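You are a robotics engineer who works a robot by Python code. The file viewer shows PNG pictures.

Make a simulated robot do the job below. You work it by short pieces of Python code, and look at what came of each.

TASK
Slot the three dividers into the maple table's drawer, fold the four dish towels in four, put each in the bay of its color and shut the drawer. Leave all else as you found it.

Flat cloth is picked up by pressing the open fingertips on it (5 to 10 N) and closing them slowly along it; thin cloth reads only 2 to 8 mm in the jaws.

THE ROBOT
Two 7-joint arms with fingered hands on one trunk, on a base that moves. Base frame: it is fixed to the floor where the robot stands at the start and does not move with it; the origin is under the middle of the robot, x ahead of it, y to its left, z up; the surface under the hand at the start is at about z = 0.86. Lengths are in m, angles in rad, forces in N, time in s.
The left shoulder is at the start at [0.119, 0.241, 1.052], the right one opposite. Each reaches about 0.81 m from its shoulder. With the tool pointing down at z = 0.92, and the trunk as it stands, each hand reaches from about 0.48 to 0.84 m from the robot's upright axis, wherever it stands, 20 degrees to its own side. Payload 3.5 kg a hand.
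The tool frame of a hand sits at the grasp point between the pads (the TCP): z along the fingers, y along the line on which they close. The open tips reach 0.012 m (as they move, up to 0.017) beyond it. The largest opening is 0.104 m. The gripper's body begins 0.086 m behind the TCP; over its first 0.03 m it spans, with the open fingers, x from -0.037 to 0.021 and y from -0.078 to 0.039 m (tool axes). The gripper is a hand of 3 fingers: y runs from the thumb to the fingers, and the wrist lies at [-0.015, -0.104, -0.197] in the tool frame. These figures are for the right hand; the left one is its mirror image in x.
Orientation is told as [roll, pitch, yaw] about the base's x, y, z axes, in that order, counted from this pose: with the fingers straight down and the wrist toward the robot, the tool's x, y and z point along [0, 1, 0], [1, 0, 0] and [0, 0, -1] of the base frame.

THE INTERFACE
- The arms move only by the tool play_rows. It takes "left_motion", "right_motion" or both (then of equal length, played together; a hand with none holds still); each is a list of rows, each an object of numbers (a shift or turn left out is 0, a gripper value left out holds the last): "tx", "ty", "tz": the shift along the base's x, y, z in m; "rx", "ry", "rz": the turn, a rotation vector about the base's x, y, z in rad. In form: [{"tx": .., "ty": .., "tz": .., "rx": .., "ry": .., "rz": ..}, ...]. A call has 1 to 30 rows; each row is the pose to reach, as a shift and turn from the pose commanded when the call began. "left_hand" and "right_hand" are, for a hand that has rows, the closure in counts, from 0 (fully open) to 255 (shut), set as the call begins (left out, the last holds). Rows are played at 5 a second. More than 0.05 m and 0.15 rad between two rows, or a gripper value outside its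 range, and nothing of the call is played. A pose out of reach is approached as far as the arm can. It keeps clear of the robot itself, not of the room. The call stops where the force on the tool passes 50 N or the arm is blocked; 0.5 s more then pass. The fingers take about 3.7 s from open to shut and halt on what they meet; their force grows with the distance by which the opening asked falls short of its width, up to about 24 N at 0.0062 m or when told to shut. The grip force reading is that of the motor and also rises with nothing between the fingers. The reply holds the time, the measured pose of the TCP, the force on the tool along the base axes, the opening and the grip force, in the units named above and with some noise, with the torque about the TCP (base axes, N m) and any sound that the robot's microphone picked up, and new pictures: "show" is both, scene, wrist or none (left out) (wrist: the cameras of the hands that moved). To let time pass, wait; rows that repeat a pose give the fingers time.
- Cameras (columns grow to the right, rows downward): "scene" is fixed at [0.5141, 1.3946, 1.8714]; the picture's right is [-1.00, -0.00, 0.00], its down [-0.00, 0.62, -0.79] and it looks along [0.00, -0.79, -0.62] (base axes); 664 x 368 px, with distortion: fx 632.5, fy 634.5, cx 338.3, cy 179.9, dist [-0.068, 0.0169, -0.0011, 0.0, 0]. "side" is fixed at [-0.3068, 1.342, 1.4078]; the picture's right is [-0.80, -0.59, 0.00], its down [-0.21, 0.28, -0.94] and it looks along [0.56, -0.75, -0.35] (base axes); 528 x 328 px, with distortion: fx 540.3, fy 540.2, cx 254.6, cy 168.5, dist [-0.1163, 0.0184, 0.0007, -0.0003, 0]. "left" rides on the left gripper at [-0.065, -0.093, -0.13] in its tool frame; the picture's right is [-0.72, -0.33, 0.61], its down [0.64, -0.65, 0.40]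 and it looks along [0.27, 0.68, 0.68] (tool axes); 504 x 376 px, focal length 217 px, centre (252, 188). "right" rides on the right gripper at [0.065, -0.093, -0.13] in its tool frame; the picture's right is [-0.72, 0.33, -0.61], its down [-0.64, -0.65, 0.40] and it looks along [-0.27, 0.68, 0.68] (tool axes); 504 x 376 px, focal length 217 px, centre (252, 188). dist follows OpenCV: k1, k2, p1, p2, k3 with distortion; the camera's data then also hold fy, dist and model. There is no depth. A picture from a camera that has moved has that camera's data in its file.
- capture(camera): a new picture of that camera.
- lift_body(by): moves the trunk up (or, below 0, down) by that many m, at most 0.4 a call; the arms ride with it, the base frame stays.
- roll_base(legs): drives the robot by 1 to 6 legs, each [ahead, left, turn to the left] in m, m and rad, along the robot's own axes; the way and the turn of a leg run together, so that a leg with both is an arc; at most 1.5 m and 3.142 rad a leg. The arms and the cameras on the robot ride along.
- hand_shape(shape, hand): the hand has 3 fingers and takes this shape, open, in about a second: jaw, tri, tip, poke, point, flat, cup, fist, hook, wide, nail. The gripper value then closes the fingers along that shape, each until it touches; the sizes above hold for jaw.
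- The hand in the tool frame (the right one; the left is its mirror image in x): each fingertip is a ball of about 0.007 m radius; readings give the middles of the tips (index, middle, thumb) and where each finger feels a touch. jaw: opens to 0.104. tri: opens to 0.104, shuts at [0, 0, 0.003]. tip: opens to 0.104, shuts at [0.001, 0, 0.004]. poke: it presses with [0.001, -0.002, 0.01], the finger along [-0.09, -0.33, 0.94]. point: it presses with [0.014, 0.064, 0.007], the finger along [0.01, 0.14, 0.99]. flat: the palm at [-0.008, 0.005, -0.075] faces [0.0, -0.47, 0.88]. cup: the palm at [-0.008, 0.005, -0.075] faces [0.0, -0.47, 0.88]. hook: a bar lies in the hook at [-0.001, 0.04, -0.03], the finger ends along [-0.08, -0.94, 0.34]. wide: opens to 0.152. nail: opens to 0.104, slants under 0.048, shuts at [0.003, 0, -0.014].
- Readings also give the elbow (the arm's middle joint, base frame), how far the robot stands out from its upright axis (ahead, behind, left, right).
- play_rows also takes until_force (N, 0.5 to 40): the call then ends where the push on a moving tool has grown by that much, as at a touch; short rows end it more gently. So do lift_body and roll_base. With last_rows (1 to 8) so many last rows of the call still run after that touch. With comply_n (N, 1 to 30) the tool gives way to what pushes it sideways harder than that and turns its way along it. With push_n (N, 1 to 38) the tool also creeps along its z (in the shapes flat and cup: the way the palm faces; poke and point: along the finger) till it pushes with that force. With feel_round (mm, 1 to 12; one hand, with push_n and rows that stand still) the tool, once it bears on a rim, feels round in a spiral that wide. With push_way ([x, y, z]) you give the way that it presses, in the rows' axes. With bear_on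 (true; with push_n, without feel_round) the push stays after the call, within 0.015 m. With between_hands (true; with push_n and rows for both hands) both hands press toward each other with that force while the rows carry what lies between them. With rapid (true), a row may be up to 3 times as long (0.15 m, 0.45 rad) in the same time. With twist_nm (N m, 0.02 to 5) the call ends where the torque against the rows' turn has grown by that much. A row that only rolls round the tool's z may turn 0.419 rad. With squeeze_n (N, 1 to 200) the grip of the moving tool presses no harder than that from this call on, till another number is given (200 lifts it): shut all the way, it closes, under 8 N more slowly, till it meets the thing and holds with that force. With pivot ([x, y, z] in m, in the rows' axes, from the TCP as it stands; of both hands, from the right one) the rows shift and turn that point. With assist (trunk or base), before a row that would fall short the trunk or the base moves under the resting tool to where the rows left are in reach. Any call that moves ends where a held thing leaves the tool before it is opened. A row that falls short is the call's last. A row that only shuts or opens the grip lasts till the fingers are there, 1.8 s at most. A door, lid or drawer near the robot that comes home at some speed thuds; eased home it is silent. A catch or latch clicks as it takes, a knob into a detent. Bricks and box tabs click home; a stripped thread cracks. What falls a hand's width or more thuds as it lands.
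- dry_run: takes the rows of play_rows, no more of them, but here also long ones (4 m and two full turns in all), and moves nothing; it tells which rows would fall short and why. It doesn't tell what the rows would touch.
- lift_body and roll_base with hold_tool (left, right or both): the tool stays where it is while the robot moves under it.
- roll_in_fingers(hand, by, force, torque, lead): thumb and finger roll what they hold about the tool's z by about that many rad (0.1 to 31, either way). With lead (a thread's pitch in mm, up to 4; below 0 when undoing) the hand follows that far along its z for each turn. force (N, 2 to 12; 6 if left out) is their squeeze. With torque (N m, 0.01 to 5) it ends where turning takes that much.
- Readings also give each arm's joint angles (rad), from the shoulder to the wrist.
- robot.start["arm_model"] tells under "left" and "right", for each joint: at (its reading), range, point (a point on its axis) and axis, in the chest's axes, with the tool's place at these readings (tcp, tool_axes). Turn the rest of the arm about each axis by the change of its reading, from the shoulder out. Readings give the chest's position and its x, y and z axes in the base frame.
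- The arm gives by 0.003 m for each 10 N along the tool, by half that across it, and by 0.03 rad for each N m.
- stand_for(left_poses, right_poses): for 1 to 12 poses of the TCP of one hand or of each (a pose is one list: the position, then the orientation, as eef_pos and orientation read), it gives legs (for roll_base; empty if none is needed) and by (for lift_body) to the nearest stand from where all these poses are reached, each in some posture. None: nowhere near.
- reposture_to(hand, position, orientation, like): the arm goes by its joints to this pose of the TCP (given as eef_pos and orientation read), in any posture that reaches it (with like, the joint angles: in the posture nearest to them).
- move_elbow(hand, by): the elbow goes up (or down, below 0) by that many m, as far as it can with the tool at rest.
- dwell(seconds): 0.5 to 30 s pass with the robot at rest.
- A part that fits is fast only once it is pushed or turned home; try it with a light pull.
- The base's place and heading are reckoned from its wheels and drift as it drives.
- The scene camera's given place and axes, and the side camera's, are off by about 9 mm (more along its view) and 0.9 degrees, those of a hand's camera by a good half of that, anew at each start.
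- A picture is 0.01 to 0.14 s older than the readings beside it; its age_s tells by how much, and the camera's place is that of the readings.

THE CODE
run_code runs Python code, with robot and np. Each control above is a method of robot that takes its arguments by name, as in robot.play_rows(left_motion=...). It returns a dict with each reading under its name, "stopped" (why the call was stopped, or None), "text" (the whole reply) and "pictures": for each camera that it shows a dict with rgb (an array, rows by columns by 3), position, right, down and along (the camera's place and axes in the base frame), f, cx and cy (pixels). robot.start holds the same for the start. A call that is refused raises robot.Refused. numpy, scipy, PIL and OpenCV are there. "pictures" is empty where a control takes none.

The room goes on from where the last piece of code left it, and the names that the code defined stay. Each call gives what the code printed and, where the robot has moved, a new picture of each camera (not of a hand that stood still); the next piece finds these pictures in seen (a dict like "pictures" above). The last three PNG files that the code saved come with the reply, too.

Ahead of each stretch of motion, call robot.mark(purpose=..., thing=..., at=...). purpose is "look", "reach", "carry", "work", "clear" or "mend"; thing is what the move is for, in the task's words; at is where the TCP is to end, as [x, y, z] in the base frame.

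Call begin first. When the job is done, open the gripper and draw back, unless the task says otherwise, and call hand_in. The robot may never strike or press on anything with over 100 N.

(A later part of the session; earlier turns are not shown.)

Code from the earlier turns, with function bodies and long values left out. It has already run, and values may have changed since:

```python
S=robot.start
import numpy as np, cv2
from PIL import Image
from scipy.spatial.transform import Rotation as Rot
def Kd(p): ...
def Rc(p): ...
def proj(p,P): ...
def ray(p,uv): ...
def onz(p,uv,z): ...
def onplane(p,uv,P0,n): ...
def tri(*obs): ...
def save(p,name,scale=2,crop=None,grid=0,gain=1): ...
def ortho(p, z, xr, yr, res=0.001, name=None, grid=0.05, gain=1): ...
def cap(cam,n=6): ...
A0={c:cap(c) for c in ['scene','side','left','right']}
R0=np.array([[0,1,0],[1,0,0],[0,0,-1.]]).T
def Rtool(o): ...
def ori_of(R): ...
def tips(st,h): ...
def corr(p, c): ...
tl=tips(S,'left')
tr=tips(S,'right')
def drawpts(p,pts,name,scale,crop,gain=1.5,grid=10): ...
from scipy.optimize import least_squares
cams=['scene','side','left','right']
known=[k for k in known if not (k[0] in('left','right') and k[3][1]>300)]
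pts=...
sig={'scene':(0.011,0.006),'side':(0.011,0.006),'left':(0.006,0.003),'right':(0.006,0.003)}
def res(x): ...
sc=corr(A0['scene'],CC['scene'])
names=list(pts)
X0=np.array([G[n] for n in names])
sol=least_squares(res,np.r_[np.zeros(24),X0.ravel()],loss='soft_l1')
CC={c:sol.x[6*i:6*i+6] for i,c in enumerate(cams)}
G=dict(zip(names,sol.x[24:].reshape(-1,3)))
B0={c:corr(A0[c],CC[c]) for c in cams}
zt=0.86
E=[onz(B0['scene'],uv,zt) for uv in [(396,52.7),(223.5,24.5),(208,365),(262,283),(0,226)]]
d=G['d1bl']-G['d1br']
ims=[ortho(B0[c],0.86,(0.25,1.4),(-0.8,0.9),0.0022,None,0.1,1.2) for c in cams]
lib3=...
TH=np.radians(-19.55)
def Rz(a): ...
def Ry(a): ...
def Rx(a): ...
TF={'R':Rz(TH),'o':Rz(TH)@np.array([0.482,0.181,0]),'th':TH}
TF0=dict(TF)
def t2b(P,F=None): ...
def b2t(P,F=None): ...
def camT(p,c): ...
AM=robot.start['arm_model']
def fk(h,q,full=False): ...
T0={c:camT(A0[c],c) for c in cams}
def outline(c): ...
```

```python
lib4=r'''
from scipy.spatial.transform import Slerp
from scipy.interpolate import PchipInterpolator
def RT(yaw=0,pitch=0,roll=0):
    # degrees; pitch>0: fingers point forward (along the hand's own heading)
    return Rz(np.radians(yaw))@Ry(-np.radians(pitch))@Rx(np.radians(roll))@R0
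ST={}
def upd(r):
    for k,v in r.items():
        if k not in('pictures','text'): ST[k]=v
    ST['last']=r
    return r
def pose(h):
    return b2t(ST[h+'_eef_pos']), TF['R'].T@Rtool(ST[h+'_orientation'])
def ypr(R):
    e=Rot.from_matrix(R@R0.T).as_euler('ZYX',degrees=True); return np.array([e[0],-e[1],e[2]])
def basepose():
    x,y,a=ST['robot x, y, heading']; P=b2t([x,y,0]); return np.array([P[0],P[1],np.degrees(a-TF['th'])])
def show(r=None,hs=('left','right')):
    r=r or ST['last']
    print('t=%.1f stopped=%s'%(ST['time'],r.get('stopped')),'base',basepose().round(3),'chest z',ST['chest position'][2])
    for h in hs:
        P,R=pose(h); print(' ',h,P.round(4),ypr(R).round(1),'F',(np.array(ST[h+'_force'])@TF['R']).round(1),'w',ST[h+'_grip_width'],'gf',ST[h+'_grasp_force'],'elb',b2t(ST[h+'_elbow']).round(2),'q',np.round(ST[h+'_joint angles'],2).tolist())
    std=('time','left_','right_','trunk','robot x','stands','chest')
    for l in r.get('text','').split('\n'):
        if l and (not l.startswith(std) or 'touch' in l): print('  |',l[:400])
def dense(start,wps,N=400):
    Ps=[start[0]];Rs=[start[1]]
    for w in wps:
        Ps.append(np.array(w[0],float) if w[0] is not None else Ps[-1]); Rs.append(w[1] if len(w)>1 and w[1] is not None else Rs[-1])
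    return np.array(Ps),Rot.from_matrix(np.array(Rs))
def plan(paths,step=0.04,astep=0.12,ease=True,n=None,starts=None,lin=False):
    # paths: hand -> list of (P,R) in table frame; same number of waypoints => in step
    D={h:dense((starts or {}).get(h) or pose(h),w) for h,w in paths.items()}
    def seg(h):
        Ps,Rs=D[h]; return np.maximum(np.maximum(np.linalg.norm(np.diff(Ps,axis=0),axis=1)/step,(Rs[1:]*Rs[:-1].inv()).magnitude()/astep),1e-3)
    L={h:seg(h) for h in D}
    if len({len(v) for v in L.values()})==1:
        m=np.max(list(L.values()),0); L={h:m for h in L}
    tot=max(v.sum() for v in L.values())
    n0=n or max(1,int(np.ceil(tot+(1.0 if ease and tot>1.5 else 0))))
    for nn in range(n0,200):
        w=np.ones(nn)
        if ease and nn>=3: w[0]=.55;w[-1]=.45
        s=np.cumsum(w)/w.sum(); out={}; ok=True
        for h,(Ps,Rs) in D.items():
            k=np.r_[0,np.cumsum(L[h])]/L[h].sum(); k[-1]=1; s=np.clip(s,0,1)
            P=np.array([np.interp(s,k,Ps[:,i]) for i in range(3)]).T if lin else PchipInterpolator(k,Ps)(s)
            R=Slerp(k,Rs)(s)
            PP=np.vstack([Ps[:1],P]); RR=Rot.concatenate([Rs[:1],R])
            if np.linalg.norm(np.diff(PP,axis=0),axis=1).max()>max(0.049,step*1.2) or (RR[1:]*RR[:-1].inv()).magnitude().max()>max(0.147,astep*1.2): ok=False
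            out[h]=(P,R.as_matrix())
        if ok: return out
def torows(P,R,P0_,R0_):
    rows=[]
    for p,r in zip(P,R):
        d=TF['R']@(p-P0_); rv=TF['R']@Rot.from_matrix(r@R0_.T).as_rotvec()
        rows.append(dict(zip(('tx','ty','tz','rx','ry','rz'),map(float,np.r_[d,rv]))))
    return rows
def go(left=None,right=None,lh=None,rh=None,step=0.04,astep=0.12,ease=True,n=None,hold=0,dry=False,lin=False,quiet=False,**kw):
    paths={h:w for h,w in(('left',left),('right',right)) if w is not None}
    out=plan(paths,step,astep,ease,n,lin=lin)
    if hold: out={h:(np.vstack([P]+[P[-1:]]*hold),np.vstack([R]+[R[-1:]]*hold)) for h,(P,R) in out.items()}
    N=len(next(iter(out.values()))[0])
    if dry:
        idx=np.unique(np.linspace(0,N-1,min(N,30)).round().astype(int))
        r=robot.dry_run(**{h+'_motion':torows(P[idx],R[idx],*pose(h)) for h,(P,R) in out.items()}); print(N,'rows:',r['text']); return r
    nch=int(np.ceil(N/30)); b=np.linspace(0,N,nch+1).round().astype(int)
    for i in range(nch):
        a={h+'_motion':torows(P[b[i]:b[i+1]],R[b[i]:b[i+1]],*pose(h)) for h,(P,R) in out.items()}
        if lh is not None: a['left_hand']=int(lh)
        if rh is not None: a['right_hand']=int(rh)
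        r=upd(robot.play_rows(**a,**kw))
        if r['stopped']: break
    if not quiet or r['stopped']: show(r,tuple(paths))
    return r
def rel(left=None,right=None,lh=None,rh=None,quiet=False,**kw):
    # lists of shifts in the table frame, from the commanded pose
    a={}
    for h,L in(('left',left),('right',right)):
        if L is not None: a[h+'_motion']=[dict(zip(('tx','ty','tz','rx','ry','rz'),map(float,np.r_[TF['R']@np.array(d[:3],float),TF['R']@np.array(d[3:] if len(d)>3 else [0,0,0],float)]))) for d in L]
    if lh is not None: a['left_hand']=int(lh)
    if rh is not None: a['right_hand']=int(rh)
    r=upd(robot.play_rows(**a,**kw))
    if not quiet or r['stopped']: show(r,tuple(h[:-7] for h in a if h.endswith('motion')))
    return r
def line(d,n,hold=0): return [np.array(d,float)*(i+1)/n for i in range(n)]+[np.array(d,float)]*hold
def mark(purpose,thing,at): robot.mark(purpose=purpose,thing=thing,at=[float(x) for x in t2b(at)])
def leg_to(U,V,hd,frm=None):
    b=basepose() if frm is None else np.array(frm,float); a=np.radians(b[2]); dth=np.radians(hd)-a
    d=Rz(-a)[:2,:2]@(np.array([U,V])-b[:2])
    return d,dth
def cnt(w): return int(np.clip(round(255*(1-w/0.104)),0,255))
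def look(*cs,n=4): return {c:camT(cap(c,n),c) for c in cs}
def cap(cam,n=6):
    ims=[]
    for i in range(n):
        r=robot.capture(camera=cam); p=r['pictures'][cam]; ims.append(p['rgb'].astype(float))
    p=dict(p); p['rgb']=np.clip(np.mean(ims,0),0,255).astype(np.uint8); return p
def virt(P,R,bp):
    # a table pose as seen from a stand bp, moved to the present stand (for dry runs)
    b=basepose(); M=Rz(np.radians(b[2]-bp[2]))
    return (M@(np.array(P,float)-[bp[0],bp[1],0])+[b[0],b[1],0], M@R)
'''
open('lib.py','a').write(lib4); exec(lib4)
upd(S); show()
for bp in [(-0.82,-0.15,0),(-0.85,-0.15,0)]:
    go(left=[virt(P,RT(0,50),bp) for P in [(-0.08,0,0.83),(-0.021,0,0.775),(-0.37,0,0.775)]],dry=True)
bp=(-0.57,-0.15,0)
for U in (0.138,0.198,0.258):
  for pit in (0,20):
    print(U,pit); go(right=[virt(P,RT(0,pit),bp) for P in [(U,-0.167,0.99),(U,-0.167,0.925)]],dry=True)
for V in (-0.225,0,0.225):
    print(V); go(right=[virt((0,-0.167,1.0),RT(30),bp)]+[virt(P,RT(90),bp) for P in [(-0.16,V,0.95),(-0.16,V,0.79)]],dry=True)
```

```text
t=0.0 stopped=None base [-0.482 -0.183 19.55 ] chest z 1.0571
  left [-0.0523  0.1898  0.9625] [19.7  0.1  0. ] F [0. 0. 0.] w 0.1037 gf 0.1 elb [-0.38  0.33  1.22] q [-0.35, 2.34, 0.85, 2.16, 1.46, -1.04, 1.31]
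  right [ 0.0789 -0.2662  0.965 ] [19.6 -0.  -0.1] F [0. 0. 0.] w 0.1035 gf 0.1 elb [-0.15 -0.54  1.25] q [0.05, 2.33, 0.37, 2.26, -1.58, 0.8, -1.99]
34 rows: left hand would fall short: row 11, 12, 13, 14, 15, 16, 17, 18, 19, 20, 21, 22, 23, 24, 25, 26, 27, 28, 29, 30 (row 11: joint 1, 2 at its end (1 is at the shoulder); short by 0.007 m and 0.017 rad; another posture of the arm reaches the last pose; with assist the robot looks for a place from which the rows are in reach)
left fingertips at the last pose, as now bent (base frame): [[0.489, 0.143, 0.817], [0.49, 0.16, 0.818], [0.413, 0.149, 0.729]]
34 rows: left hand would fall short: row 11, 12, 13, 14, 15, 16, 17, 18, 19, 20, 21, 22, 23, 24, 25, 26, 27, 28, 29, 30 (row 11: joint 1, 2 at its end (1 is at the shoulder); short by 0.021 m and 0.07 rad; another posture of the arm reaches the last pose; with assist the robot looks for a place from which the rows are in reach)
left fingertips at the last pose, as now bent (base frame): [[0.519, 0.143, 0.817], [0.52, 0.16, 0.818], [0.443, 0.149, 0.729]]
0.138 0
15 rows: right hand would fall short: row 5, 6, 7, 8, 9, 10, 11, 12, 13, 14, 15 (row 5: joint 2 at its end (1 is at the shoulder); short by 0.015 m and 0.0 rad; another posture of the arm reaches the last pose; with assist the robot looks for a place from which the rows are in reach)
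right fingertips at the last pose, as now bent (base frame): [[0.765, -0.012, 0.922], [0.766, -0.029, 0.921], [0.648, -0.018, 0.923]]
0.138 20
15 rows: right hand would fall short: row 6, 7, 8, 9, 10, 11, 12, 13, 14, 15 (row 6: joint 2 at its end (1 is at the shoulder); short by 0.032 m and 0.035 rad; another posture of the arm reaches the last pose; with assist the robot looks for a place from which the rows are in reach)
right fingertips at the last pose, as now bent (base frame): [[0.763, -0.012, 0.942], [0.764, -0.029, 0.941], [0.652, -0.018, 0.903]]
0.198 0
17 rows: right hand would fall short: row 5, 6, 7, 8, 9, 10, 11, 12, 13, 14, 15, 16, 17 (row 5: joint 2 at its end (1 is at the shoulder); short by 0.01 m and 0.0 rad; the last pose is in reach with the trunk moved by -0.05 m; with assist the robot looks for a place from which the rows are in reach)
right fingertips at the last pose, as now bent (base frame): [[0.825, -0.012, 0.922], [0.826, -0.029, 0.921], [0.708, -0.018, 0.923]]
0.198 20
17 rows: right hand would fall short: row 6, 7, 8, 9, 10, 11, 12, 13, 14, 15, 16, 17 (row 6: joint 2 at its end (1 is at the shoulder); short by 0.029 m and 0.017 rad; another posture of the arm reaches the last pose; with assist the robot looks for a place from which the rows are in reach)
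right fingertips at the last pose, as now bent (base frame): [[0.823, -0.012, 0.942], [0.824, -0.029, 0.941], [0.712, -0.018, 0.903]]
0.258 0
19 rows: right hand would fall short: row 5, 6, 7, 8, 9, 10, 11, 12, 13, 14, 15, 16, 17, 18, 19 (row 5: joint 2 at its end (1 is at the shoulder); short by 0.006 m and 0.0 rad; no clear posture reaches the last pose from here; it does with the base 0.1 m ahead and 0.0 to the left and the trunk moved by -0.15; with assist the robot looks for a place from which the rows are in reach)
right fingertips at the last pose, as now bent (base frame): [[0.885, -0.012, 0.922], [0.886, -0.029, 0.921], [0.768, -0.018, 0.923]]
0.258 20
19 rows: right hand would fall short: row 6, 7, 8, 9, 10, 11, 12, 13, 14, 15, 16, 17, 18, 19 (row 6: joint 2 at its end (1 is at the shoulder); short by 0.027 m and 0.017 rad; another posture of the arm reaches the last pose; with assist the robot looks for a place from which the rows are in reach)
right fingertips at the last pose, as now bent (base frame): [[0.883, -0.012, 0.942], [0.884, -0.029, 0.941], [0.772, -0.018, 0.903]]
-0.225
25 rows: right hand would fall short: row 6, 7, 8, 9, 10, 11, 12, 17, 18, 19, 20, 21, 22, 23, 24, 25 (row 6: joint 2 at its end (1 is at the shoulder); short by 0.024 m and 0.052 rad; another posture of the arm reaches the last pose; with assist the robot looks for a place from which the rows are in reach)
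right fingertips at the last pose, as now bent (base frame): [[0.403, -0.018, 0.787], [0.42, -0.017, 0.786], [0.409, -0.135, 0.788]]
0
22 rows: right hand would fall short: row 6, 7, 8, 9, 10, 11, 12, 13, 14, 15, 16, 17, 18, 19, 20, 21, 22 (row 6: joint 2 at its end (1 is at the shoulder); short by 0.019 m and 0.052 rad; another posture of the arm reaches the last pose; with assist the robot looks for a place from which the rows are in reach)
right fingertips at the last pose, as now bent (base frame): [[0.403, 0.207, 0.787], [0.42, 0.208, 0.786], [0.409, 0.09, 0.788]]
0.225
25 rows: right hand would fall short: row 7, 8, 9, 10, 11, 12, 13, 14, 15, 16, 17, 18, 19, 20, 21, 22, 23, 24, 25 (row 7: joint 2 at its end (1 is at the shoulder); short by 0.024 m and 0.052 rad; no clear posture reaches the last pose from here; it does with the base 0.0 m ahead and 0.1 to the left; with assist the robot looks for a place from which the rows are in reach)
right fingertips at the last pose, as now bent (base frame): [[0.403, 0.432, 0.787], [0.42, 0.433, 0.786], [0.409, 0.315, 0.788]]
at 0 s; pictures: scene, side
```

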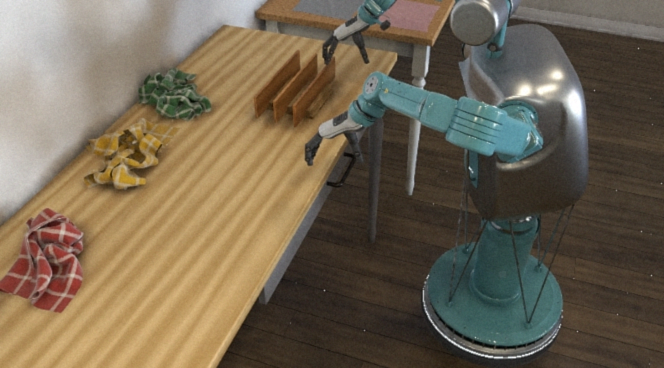

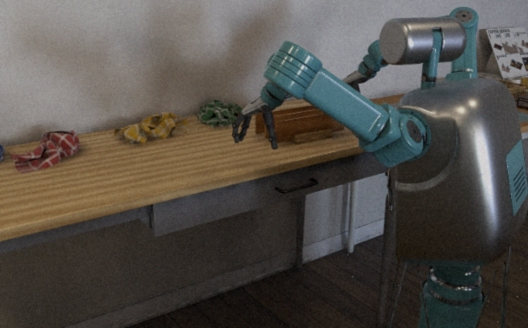

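```python
lib5=r'''
def _rod(a,t):
    K=np.array([[0,-a[2],a[1]],[a[2],0,-a[0]],[-a[1],a[0],0]]); return np.eye(3)+np.sin(t)*K+(1-np.cos(t))*K@K
_AX={h:[np.array(a)/np.linalg.norm(a) for a in AM[h]['axis']] for h in AM}
_PT={h:np.array(AM[h]['point']) for h in AM}
_TA={h:Rot.from_matrix(np.array(AM[h]['tool_axes']).T).as_matrix() for h in AM}
def fk(h,q,full=False):
    m=AM[h]; R=np.eye(3); t=np.zeros(3); pts=[]; axs=[]
    for i in range(7):
        a=_AX[h][i]; p=_PT[h][i]
        pts.append(R@p+t); axs.append(R@a)
        Ri=_rod(a,q[i]-m['at'][i]); t=t+R@(p-Ri@p); R=R@Ri
    P=R@np.array(m['tcp'])+t; Rt=R@_TA[h]
    return (P,Rt,np.array(pts),np.array(axs)) if full else (P,Rt)
def chest(bp=None,cx=None,cz=None,bow=None):
    if bp is None and cz is None:
        return b2t(ST['chest position']), TF['R'].T@np.array(ST['chest axes']).T
    if bp is None: bp=basepose()
    b=basepose(); c,Rc_=chest(); M=Rz(np.radians(b[2])); loc=M.T@(c-[b[0],b[1],0]); Rl=M.T@Rc_
    if cz is not None: loc[2]=cz
    if cx is not None: loc[0]=cx
    if bow is not None: Rl=Ry(bow)
    M=Rz(np.radians(bp[2])); return M@loc+[bp[0],bp[1],0], M@Rl
def ik(h,P,R,q0,ch=None,it=60,pull=0.0,elbz=None):
    c,Rc_=ch or chest(); Pd=Rc_.T@(np.array(P,float)-c); Rd=Rc_.T@R
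    lim=np.array(AM[h]['range']); q=np.array(q0,float); mid=lim.mean(1); half=(lim[:,1]-lim[:,0])/2
    for k in range(it):
        p,r,pp,ax=fk(h,q,True); e=np.r_[Pd-p,0.3*Rot.from_matrix(Rd@r.T).as_rotvec()]
        J=np.vstack([np.cross(ax,p-pp).T,0.3*ax.T]); Ji=J.T@np.linalg.inv(J@J.T+1e-4*np.eye(6))
        g=-pull*((q-mid)/half)**5/half
        if elbz is not None:
            Je=np.zeros(7); Je[:3]=np.cross(ax[:3],pp[3]-pp[:3])@Rc_[2]; g=g+Je*15*(elbz-(Rc_@pp[3]+c)[2])
        if k>it-6: g=g*0
        dq=Ji@e+(np.eye(7)-Ji@J)@g; dq*=min(1,0.3/(np.abs(dq).max()+1e-9)); q=np.clip(q+dq,lim[:,0],lim[:,1])
        if np.abs(dq).max()<1e-4: break
    p,r,pp,ax=fk(h,q,True); err=np.linalg.norm(Pd-p)+0.2*Rot.from_matrix(Rd@r.T).magnitude()
    return q,err,Rc_@pp[3]+c,np.minimum(q-lim[:,0],lim[:,1]-q).min()
def postures(h,P,R,ch=None,n=25,elbz=None):
    lim=np.array(AM[h]['range']); rng=np.random.default_rng(0); out=[]
    for i in range(n):
        q,e,el,m=ik(h,P,R,rng.uniform(lim[:,0],lim[:,1])*0.8,ch,120,0.3,elbz)
        if e<0.003 and not any(np.abs(q-o[0]).max()<0.5 for o in out): out.append((q,e,el,m))
    return sorted(out,key=lambda o:-o[3])
'''
open('lib.py','a').write(lib5); exec(lib5)
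ch=chest((-0.82,-0.15,0))
for P,R in [((-0.021,0,0.775),RT(0,50)),((-0.36,0,0.775),RT(0,50))]:
    print(P)
    for o in postures('left',P,R,ch): print('  ',o[0].round(2),o[2].round(2),round(o[3],2))
ch=chest((-0.57,-0.15,0))
for P,R in [((0.138,-0.167,0.925),RT(0,0)),((0.258,-0.167,0.925),RT(0,15)),((-0.16,-0.225,0.79),RT(90)),((-0.16,0.0,0.79),RT(90))]:
    print(P)
    for o in postures('right',P,R,ch): print('  ',o[0].round(2),o[2].round(2),round(o[3],2))
def sf(h,poses):
    r=robot.stand_for(**{h+'_poses':[list(map(float,np.r_[t2b(P),ori_of(TF['R']@R)])) for P,R in poses]}); return r['text']
print(sf('right',[((0.55,-0.085,0.87),RT(0))]))
print(sf('left',[((0.0,0.1,0.5),RT(0))]))
```

```text
(-0.021, 0, 0.775)
   [ 1.14  0.33 -1.08  1.13 -0.74 -0.66  1.68] [-0.47  0.17  0.87] 0.73
   [ 0.94  0.15 -0.57  1.13 -0.86 -0.45  1.3 ] [-0.5   0.12  0.83] 0.55
   [ 1.01  0.24 -0.77  1.13  2.32  0.54 -1.68] [-0.49  0.14  0.84] 0.55
   [ 0.85 -0.08 -0.15  1.13 -0.74 -0.25  0.75] [-0.51  0.06  0.81] 0.32
   [ 0.84 -0.21  0.06  1.13 -0.41 -0.17  0.2 ] [-0.52  0.03  0.82] 0.19
(-0.36, 0, 0.775)
   [ 0.2   0.69 -0.96  2.37 -1.13 -1.15  1.37] [-0.7   0.26  0.8 ] 0.14
   [-0.34 -0.06 -0.29  2.37 -0.77 -0.31  0.54] [-0.85  0.07  0.79] 0.14
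   [ 0.05  0.58 -0.79  2.37  2.    1.   -1.86] [-0.74  0.24  0.79] 0.14
(0.138, -0.167, 0.925)
   [ 2.06  0.1  -1.69  1.05 -1.89  1.22 -2.11] [-0.15 -0.39  1.11] 0.5
   [ 1.87  0.08 -1.32  1.05  0.94 -1.41  0.94] [-0.15 -0.39  1.06] 0.49
   [ 1.45 -0.4  -0.12  1.05  2.86  1.64 -2.85] [-0.18 -0.27  0.97] 0.0
(0.258, -0.167, 0.925)
(-0.16, -0.225, 0.79)
   [ 1.3   0.79 -1.17  2.19  1.43 -1.16 -0.31] [-0.25 -0.58  0.94] 0.33
   [ 1.14  0.73 -0.99  2.19 -1.76  1.29  2.81] [-0.26 -0.57  0.91] 0.19
   [-0.94  2.44  0.92  2.19  1.79 -0.45 -0.35] [-0.21 -0.57  1.12] 0.12
   [-0.81  2.53  0.75  2.19 -1.17  0.31  2.67] [-0.21 -0.54  1.15] 0.03
   [ 2.46  0.46 -2.57  2.19 -0.52  0.15  2.1 ] [-0.21 -0.51  1.19] 0.0
(-0.16, 0.0, 0.79)
   [ 1.46  0.06 -1.38  1.72  1.19 -1.13  0.01] [-0.17 -0.38  0.94] 0.46
   [ 2.41 -0.26 -2.35  1.72  0.07  0.11  2.06] [-0.2  -0.29  1.19] 0.14
   [ 2.48 -0.32 -2.42  1.72 -2.36 -0.15 -1.72] [-0.21 -0.28  1.2 ] 0.08
   [ 1.19 -0.03 -1.11  1.72 -2.15  1.41  3.  ] [-0.21 -0.35  0.88] 0.0
   [ 1.84  0.06 -1.77  1.72 -1.7   0.74 -3.  ] [-0.15 -0.38  1.04] 0.0
legs: [[0.375, 0.075, 0.0]]
by: 0.1
legs: []
by: -0.1
at 0 s; pictures: scene, side
```

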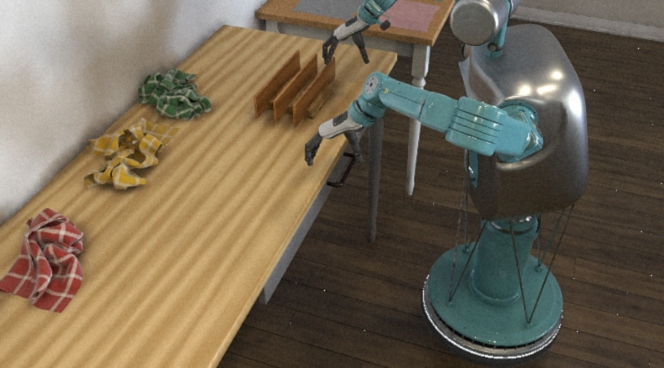

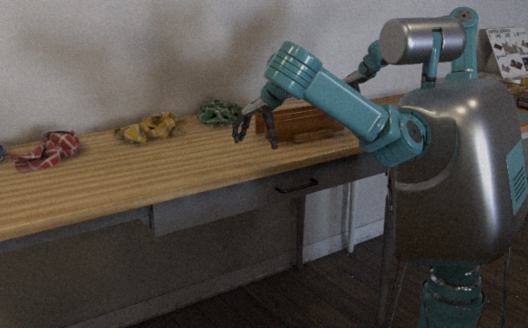

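```python
ortho(T0['scene'],0.0,(-1.6,0.8),(-2.2,1.0),0.003,'a.png',0.2,1.5)
print('leg2',onz(T0['scene'],(410,194),0),'leg1',onz(T0['scene'],(372,242),0))
ch=chest((-0.4,0,0))
for h,s in (('left',1),('right',-1)):
    print(h)
    P=(0.25,0.2*s,0.87)
    for o in postures(h,P,RT(0,10),ch,elbz=1.05):
        print('  ',o[0].round(2),o[2].round(2),round(o[3],2))
        for tgt in [(-90*s,10),(-45*s,40),(45*s,10),(80*s,10),(0,70)]:
            q=o[0]
            for k in np.linspace(0,1,8): q,e,el,m=ik(h,P,RT(tgt[0]*k,10+(tgt[1]-10)*k),q,ch,30,0.2)
            print('        ',tgt,q.round(2),round(e,3),round(m,2))
```

```text
leg2 [-0.0287 -0.8577  0.    ] leg1 [ 0.0421 -0.5062  0.    ]
left
   [ 1.83  0.81 -1.56  1.86  0.81 -1.19  1.19] [-0.05  0.44  1.05] 0.66
         (-90, 10) [ 1.65  0.53 -1.06  0.83  1.96 -1.53 -1.29] 0.0 0.48
         (-45, 40) [ 1.98  1.05 -2.07  1.72  0.91  0.21  0.63] 0.0 0.49
         (45, 10) [ 2.    0.46 -1.8   1.62  0.93 -1.71  1.93] 0.0 0.3
         (80, 10) [ 2.08  0.14 -2.03  1.12  1.35 -1.85  2.27] 0.0 0.16
         (0, 70) [ 0.92  0.8  -1.15  1.94 -1.05 -1.07  1.81] 0.0 0.57
   [ 1.86  0.81 -1.59  1.86 -2.33  1.18 -1.93] [-0.05  0.44  1.05] 0.54
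         (-90, 10) [ 1.76  0.24 -0.74  0.21 -1.54  1.66 -3.  ] 0.405 0.0
         (-45, 40) [ 1.94  1.06 -2.01  1.72 -2.34 -0.19 -2.42] 0.0 0.52
         (45, 10) [ 2.13  0.42 -1.98  1.62 -2.08  1.59 -1.14] 0.0 0.41
         (80, 10) [ 2.13  0.12 -2.11  1.12 -1.71  1.8  -0.87] 0.0 0.21
         (0, 70) [ 2.22  0.07 -2.57  2.04 -2.86  1.89 -0.17] 0.173 0.0
   [-1.09  2.35  1.3   1.86  0.87 -1.07  1.31] [-0.05  0.44  1.09] 0.06
         (-90, 10) [-1.15  2.57  1.25  0.83  2.64 -1.31 -1.49] 0.024 0.0
         (-45, 40) [-1.15  2.05  1.26  1.75  0.54  0.15  0.94] 0.106 0.0
         (45, 10) [-1.07  2.57  1.24  1.64  1.   -1.65  1.98] 0.086 0.0
         (80, 10) [-1.15  2.57  1.31  1.3   1.21 -2.    2.35] 0.23 0.0
         (0, 70) [-1.15  2.57  0.63  1.94 -0.58 -1.73  2.41] 0.033 0.0
right
   [ 1.83  0.82 -1.56  1.86  0.81 -1.19  1.19] [-0.05 -0.44  1.05] 0.66
         (90, 10) [ 1.65  0.53 -1.06  0.83  1.96 -1.53 -1.3 ] 0.0 0.47
         (45, 40) [ 1.99  1.05 -2.08  1.71  0.9   0.22  0.65] 0.0 0.48
         (-45, 10) [ 2.    0.47 -1.79  1.62  0.93 -1.71  1.92] 0.0 0.3
         (-80, 10) [ 2.08  0.15 -2.03  1.13  1.35 -1.85  2.26] 0.0 0.16
         (0, 70) [ 0.92  0.81 -1.15  1.94 -1.05 -1.07  1.82] 0.0 0.57
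   [ 1.86  0.82 -1.59  1.86 -2.32  1.17 -1.94] [-0.05 -0.44  1.05] 0.54
         (90, 10) [ 1.74  0.26 -0.73  0.28 -1.54  1.66 -3.  ] 0.398 0.0
         (45, 40) [ 1.95  1.06 -2.02  1.71 -2.35 -0.2  -2.41] 0.0 0.52
         (-45, 10) [ 2.13  0.43 -1.98  1.62 -2.09  1.59 -1.14] 0.0 0.41
         (-80, 10) [ 2.13  0.13 -2.11  1.13 -1.71  1.8  -0.87] 0.0 0.21
         (0, 70) [ 2.22  0.08 -2.57  2.05 -2.86  1.89 -0.16] 0.174 0.0
   [-1.09  2.34  1.3   1.86  0.87 -1.07  1.31] [-0.05 -0.44  1.09] 0.06
         (90, 10) [-1.15  2.57  1.25  0.83  2.64 -1.31 -1.5 ] 0.023 0.0
         (45, 40) [-1.15  2.06  1.21  1.73  0.61  0.16  0.89] 0.083 0.0
         (-45, 10) [-1.06  2.57  1.24  1.64  1.   -1.65  1.98] 0.082 0.0
         (-80, 10) [-1.15  2.57  1.31  1.3   1.21 -2.    2.34] 0.227 0.0
         (0, 70) [-1.15  2.57  0.63  1.94 -0.59 -1.73  2.41] 0.031 0.0
at 0 s; pictures: a.png
```

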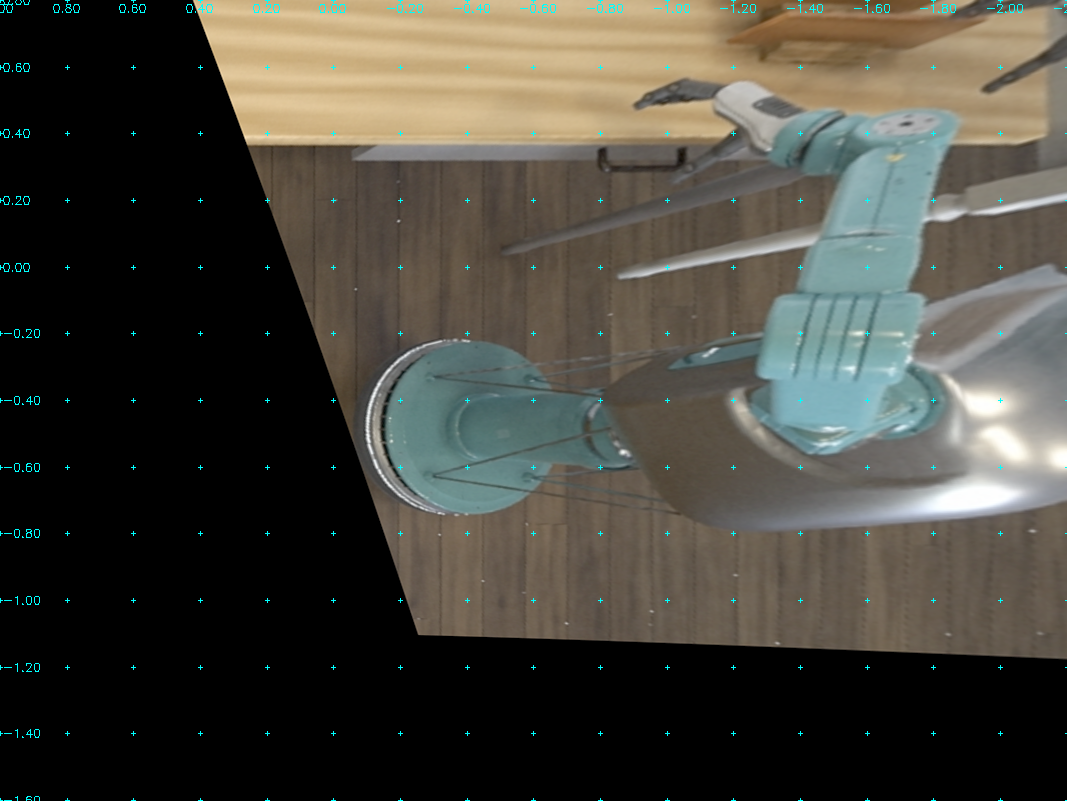

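```python
lib6=r'''
def leg(U,V,hd,frm=None):
    d,th=leg_to(U,V,hd,frm)
    if abs(th)>1e-4:
        M=np.array([[np.sin(th),-(1-np.cos(th))],[1-np.cos(th),np.sin(th)]])/th; d=np.linalg.solve(M,d)
    return [float(d[0]),float(d[1]),float(th)]
def drive(*wps,**kw):
    frm=basepose(); legs=[]
    for w in wps: legs.append(leg(*w,frm=frm)); frm=np.array(w,float)
    r=upd(robot.roll_base(legs=legs,**kw)); show(r); return r
def repost(h,P,R,like):
    r=upd(robot.reposture_to(hand=h,position=[float(x) for x in t2b(P)],orientation=[float(x) for x in ori_of(TF['R']@R)],like=[float(x) for x in like])); show(r,(h,)); return r
QN=np.array([1.83,0.81,-1.56,1.86,0.81,-1.19,1.19])
'''
open('lib.py','a').write(lib6); exec(lib6)
mark('reach','drawer',(-0.021,0,0.775))
drive((-0.82,-0.20,0))
q,e,el,m=ik('left',(-0.10,0,0.85),RT(0,50),[1.14,0.45,-1.1,1.4,-0.74,-0.66,1.68],pull=0.3); print(q,e,el,m)
```

```text
t=2.5 stopped=None base [-0.808 -0.199  0.299] chest z 1.0571
  left [-0.2818  0.0093  0.9627] [ 0.2  0.1 -0. ] F [ 0.4  0.6 -0.2] w 0.1037 gf 0.0 elb [-0.54  0.25  1.22] q [-0.35, 2.34, 0.85, 2.16, 1.46, -1.04, 1.31]
  right [-0.3088 -0.4645  0.9653] [ 0.2 -0.  -0.1] F [ 0.3 -0.6 -0.3] w 0.1037 gf 0.0 elb [-0.61 -0.65  1.25] q [0.05, 2.33, 0.37, 2.26, -1.58, 0.8, -1.99]
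[ 1.0331  0.6911 -0.995   1.8026 -0.4319 -0.9049  1.3863] 1.2557346162044969e-08 [-0.5118  0.2167  0.8815] 0.7107063231881348
at 2 s; pictures: scene, right, left, side
```

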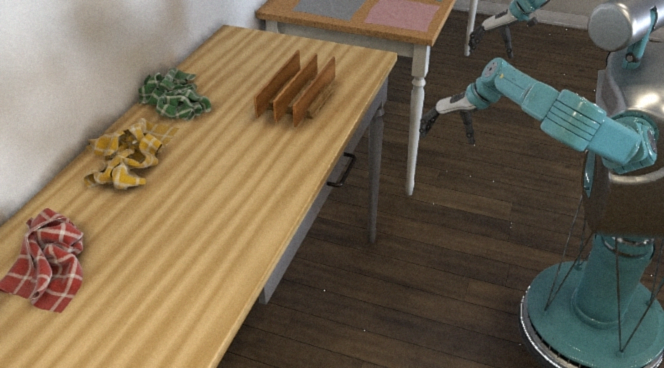

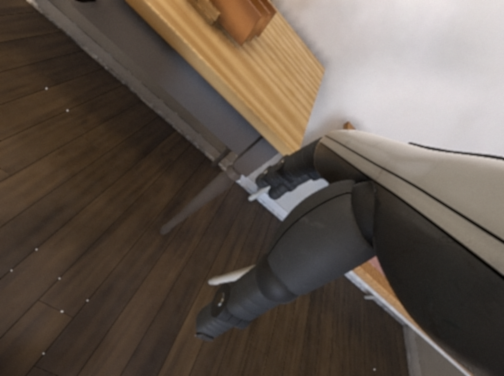

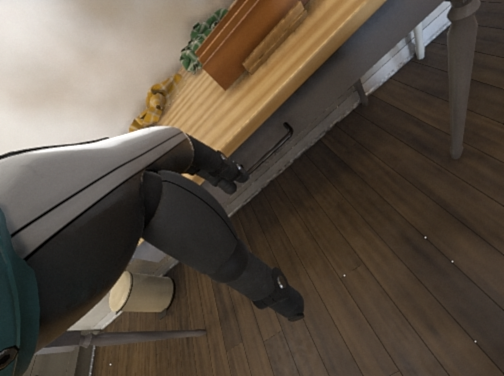

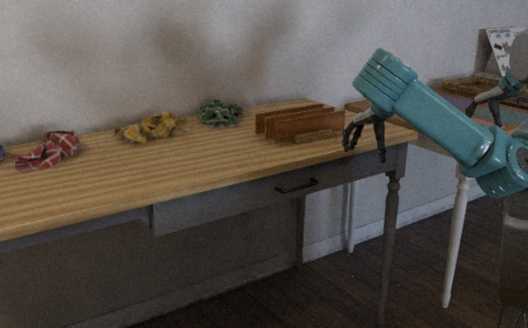

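```python
lib7=r'''
def seg(a,b,n=30): return np.linspace(a,b,n)
def overlay(p,lines,name=None,scale=3,crop=None,gain=1.3,grid=0,col=(255,0,0)):
    im=save(p,None,scale,crop,grid,gain); x0,y0=(crop[:2] if crop else (0,0))
    for L in lines:
        L=np.array(L,float); uv=proj(p,L.reshape(-1,3))
        for a in uv:
            if np.isfinite(a).all() and abs(a).max()<1500:
                c=(int((a[0]-x0+.5)*scale),int((a[1]-y0+.5)*scale))
                if L.ndim==1: cv2.drawMarker(im,c,col,cv2.MARKER_CROSS,10,1)
                else: cv2.circle(im,c,1,col,-1)
    if name: Image.fromarray(im).save(name)
    return im
def tipsT(h): return b2t(tips(ST,h))
'''
open('lib.py','a').write(lib7); exec(lib7)
V1=look('scene','side','left','right',n=8)
GT={n:b2t(G[n]) for n in names}
TAB=[seg((0,-0.551,.86),(0,1.5,.86),100),seg((0,-0.551,.86),(0.649,-0.551,.86)),seg((0.649,-0.551,.86),(0.649,1.5,.86),100)]
HB=[seg((-0.021,-0.06,.7746),(-0.021,0.06,.7746),8)]
overlay(V1['left'],TAB+HB+list(GT.values()),'a.png',4,(120,0,480,260),1.4,20)
overlay(V1['right'],TAB+HB+list(GT.values()),'b.png',4,(60,0,380,260),1.4,20)
a=overlay(V1['scene'],list(tipsT('left'))+list(tipsT('right')),None,5,(400,0,560,160),1.6,10)
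b=overlay(V1['side'],list(tipsT('left'))+list(tipsT('right')),None,4,(328,20,528,220),1.6,10)
Image.fromarray(np.hstack([a,b])).save('c.png')
```

```text
at 2 s; pictures: a.png, b.png, c.png
```

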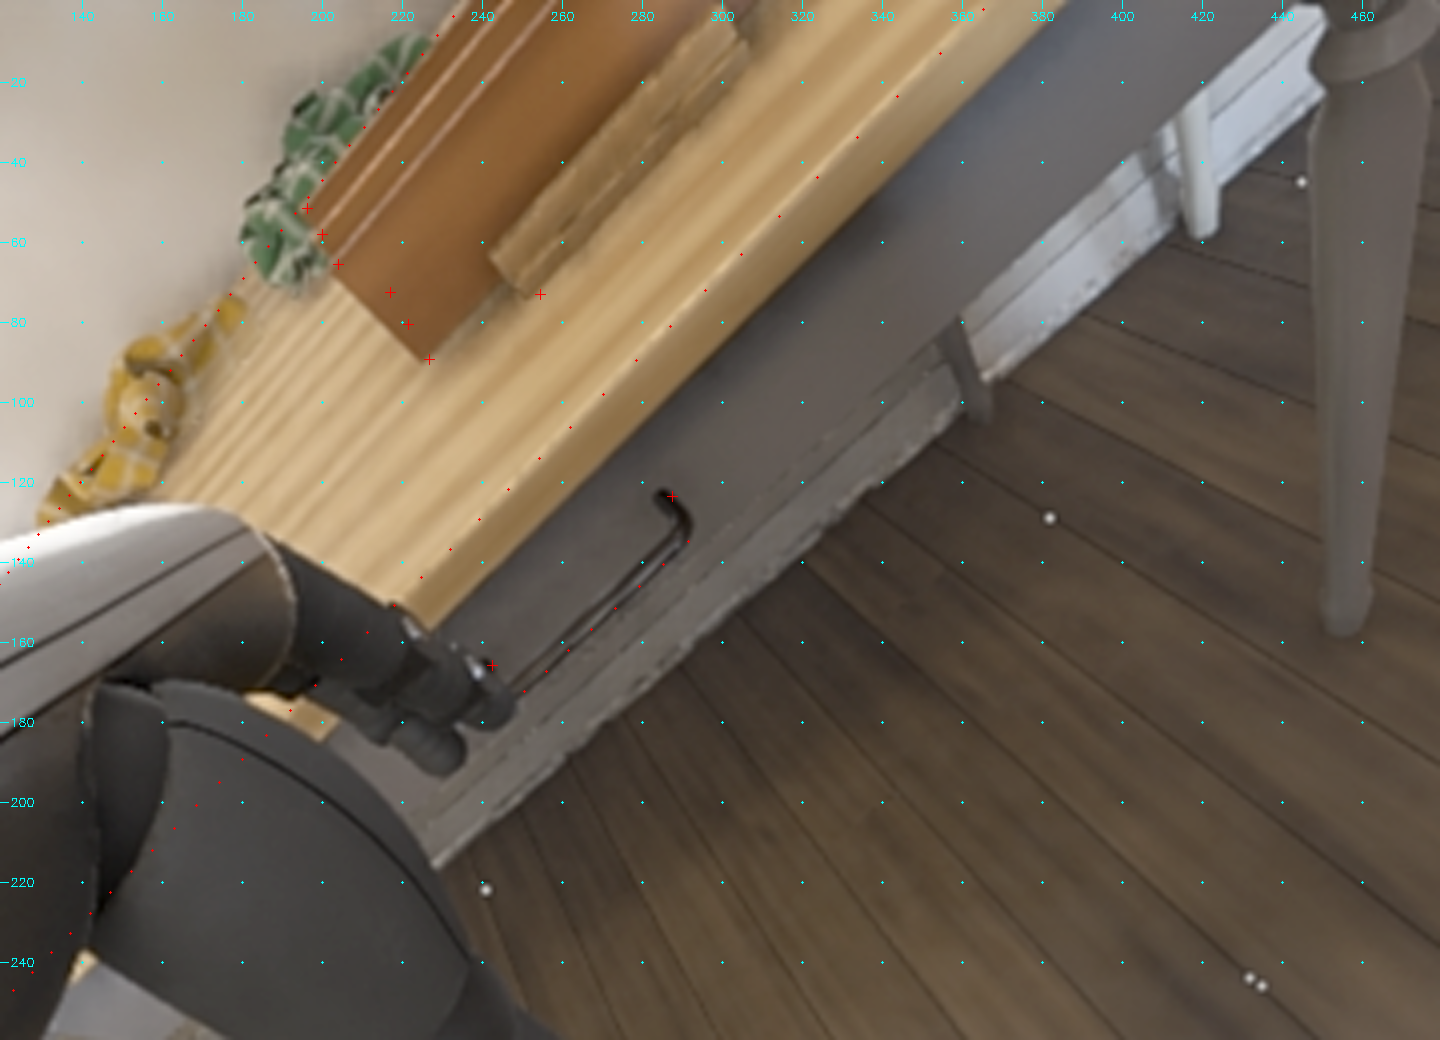

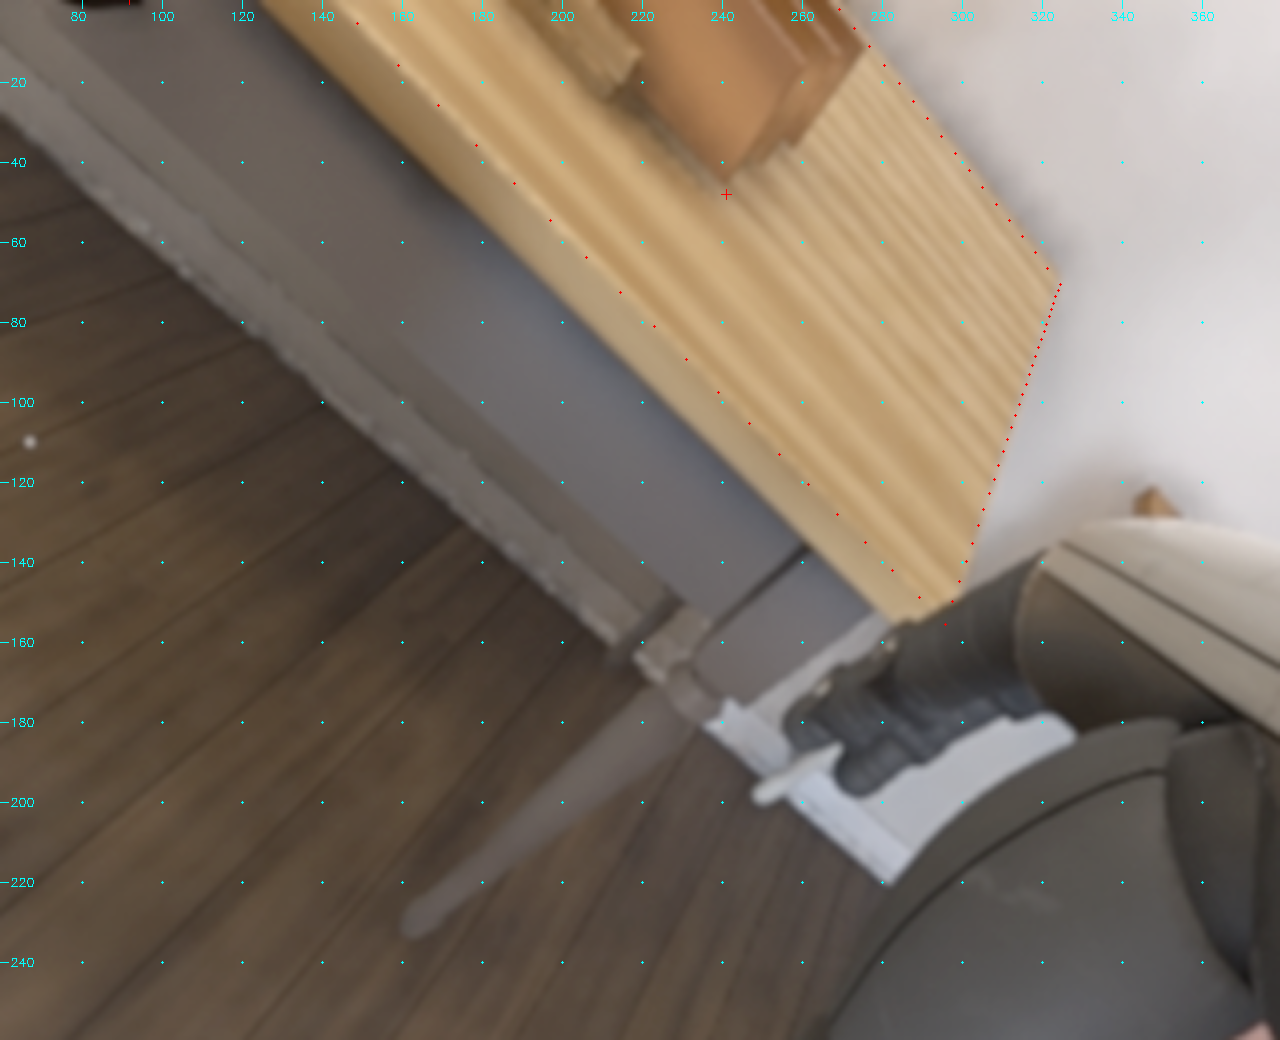

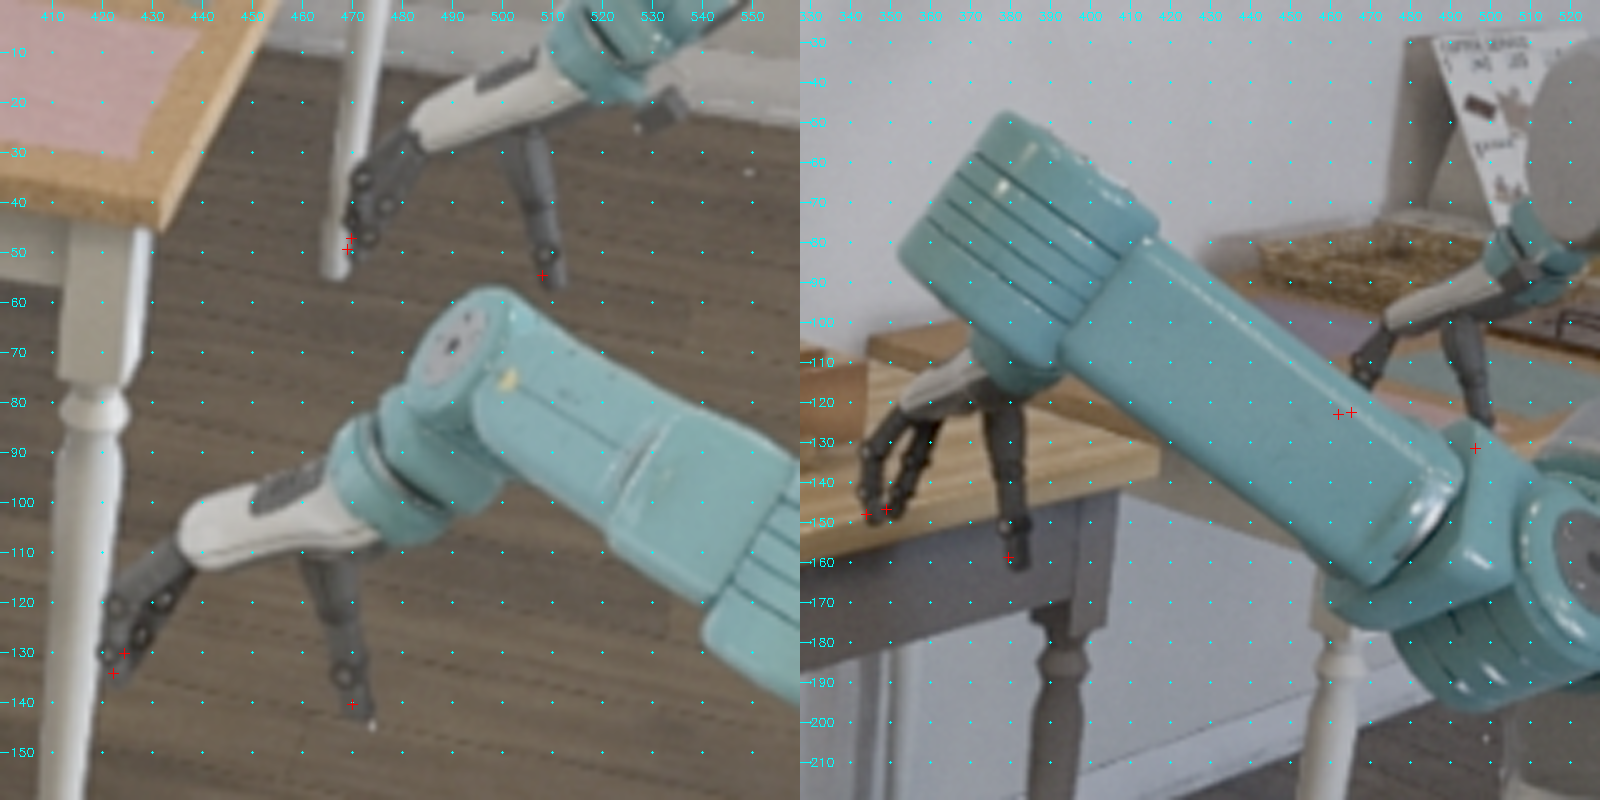

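```python
lib8=r'''
def refit(obs,lines=(),apply=True,sp=0.02,sa=0.02):
    # obs: (pic in table frame, point in table frame, uv). Hand pics: fixed points; fixed pics: points on the robot.
    # lines: (hand pic, A, B, uv): uv lies on the line AB
    b=basepose(); c=np.array([b[0],b[1],0])
    def M(x,P): return (np.asarray(P,float)-c)@Rz(x[2]).T+c+[x[0],x[1],0]
    def Mi(x,P): return (np.asarray(P,float)-c-[x[0],x[1],0])@Rz(x[2])+c
    def res(x):
        r=[x[0]/sp,x[1]/sp,x[2]/sa]
        for p,P,uv in obs: r+=list((proj(p,M(x,P) if p['name'] in('scene','side') else Mi(x,P))-uv)/0.8)
        for p,A,B,uv in lines:
            a,b_=Mi(x,A)-p['position'],Mi(x,B)-p['position']; n=np.cross(a,b_); n/=np.linalg.norm(n); r.append(ray(p,uv)@n*p['f']/0.8)
        return np.array(r)
    from scipy.optimize import least_squares
    s=least_squares(res,np.zeros(3),loss='soft_l1'); x=s.x
    print('drift',x.round(4),'res px',(s.fun[3:]*0.8).round(1))
    if apply:
        o=t2b(Mi(x,[0,0,0])); TF['th']-=x[2]; TF['R']=Rz(TF['th']); TF['o']=o
    return x
'''
open('lib.py','a').write(lib8); exec(lib8)
tl=tipsT('left');tr=tipsT('right')
refit([(V1['left'],GT['d1bl'],(225.3,90)),(V1['left'],GT['d1tl'],(202.5,66.5)),(V1['left'],GT['hr'],(284.7,123.3)),(V1['right'],(0.649,-0.551,.86),(324.5,69)),
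(V1['scene'],tl[2],(471,141.5)),(V1['scene'],tr[2],(510.5,55)),(V1['side'],tl[2],(381.5,159.5)),(V1['side'],tl[1],(345.5,148.5))])
show()
mark('reach','drawer handle',(-0.021,0,0.775))
repost('left',(-0.10,0,0.835),RT(0,52),q)
```

```text
drift [-0.0057  0.002  -0.0059] res px [ 0.1 -0.2  0.1 -0.   0.9  0.1 -0.8 -0.2  0.8 -1.  -0.  -0.  -0.3 -0.2
  0.3  0.1]
t=2.5 stopped=None base [-0.814 -0.197 -0.041] chest z 1.0571
  left [-0.2863  0.0081  0.9627] [-0.1  0.1  0. ] F [ 0.4  0.6 -0.2] w 0.1037 gf 0.0 elb [-0.55  0.25  1.22] q [-0.35, 2.34, 0.85, 2.16, 1.46, -1.04, 1.31]
  right [-0.3162 -0.4654  0.9653] [-0.1 -0.  -0.1] F [ 0.3 -0.6 -0.3] w 0.1037 gf 0.0 elb [-0.62 -0.65  1.25] q [0.05, 2.33, 0.37, 2.26, -1.58, 0.8, -1.99]
t=5.9 stopped=None base [-0.815 -0.197 -0.041] chest z 1.0568
  left [-0.1007 -0.0002  0.835 ] [-0.1 52.   0.4] F [ 0.5 -0.9 -1.6] w 0.1037 gf 0.0 elb [-0.52  0.2   0.86] q [0.95, 0.64, -0.92, 1.75, -0.55, -0.85, 1.4]
at 6 s; pictures: scene, left, side
```

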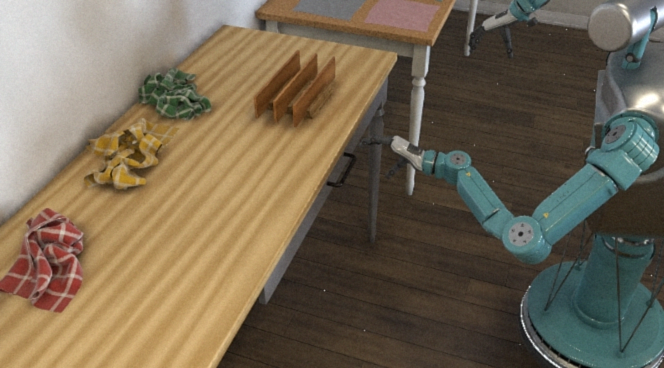

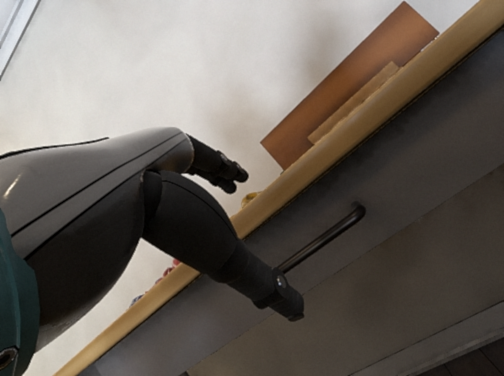

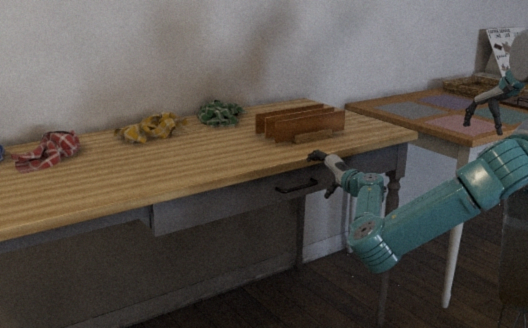

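```python
V2=look('left','scene','side')
overlay(V2['left'],TAB+HB+list(GT.values()),'a.png',4,(200,0,504,340),1.6,20)
for uv in [(290,263.5),(320,241.5),(350,219.5)]: print(onplane(V2['left'],uv,(-0.021,0,0),np.array([1,0,0])))
```

```text
[-0.021   0.0288  0.7749]
[-0.021  -0.014   0.7753]
[-0.021  -0.0529  0.7755]
at 6 s; pictures: a.png
```

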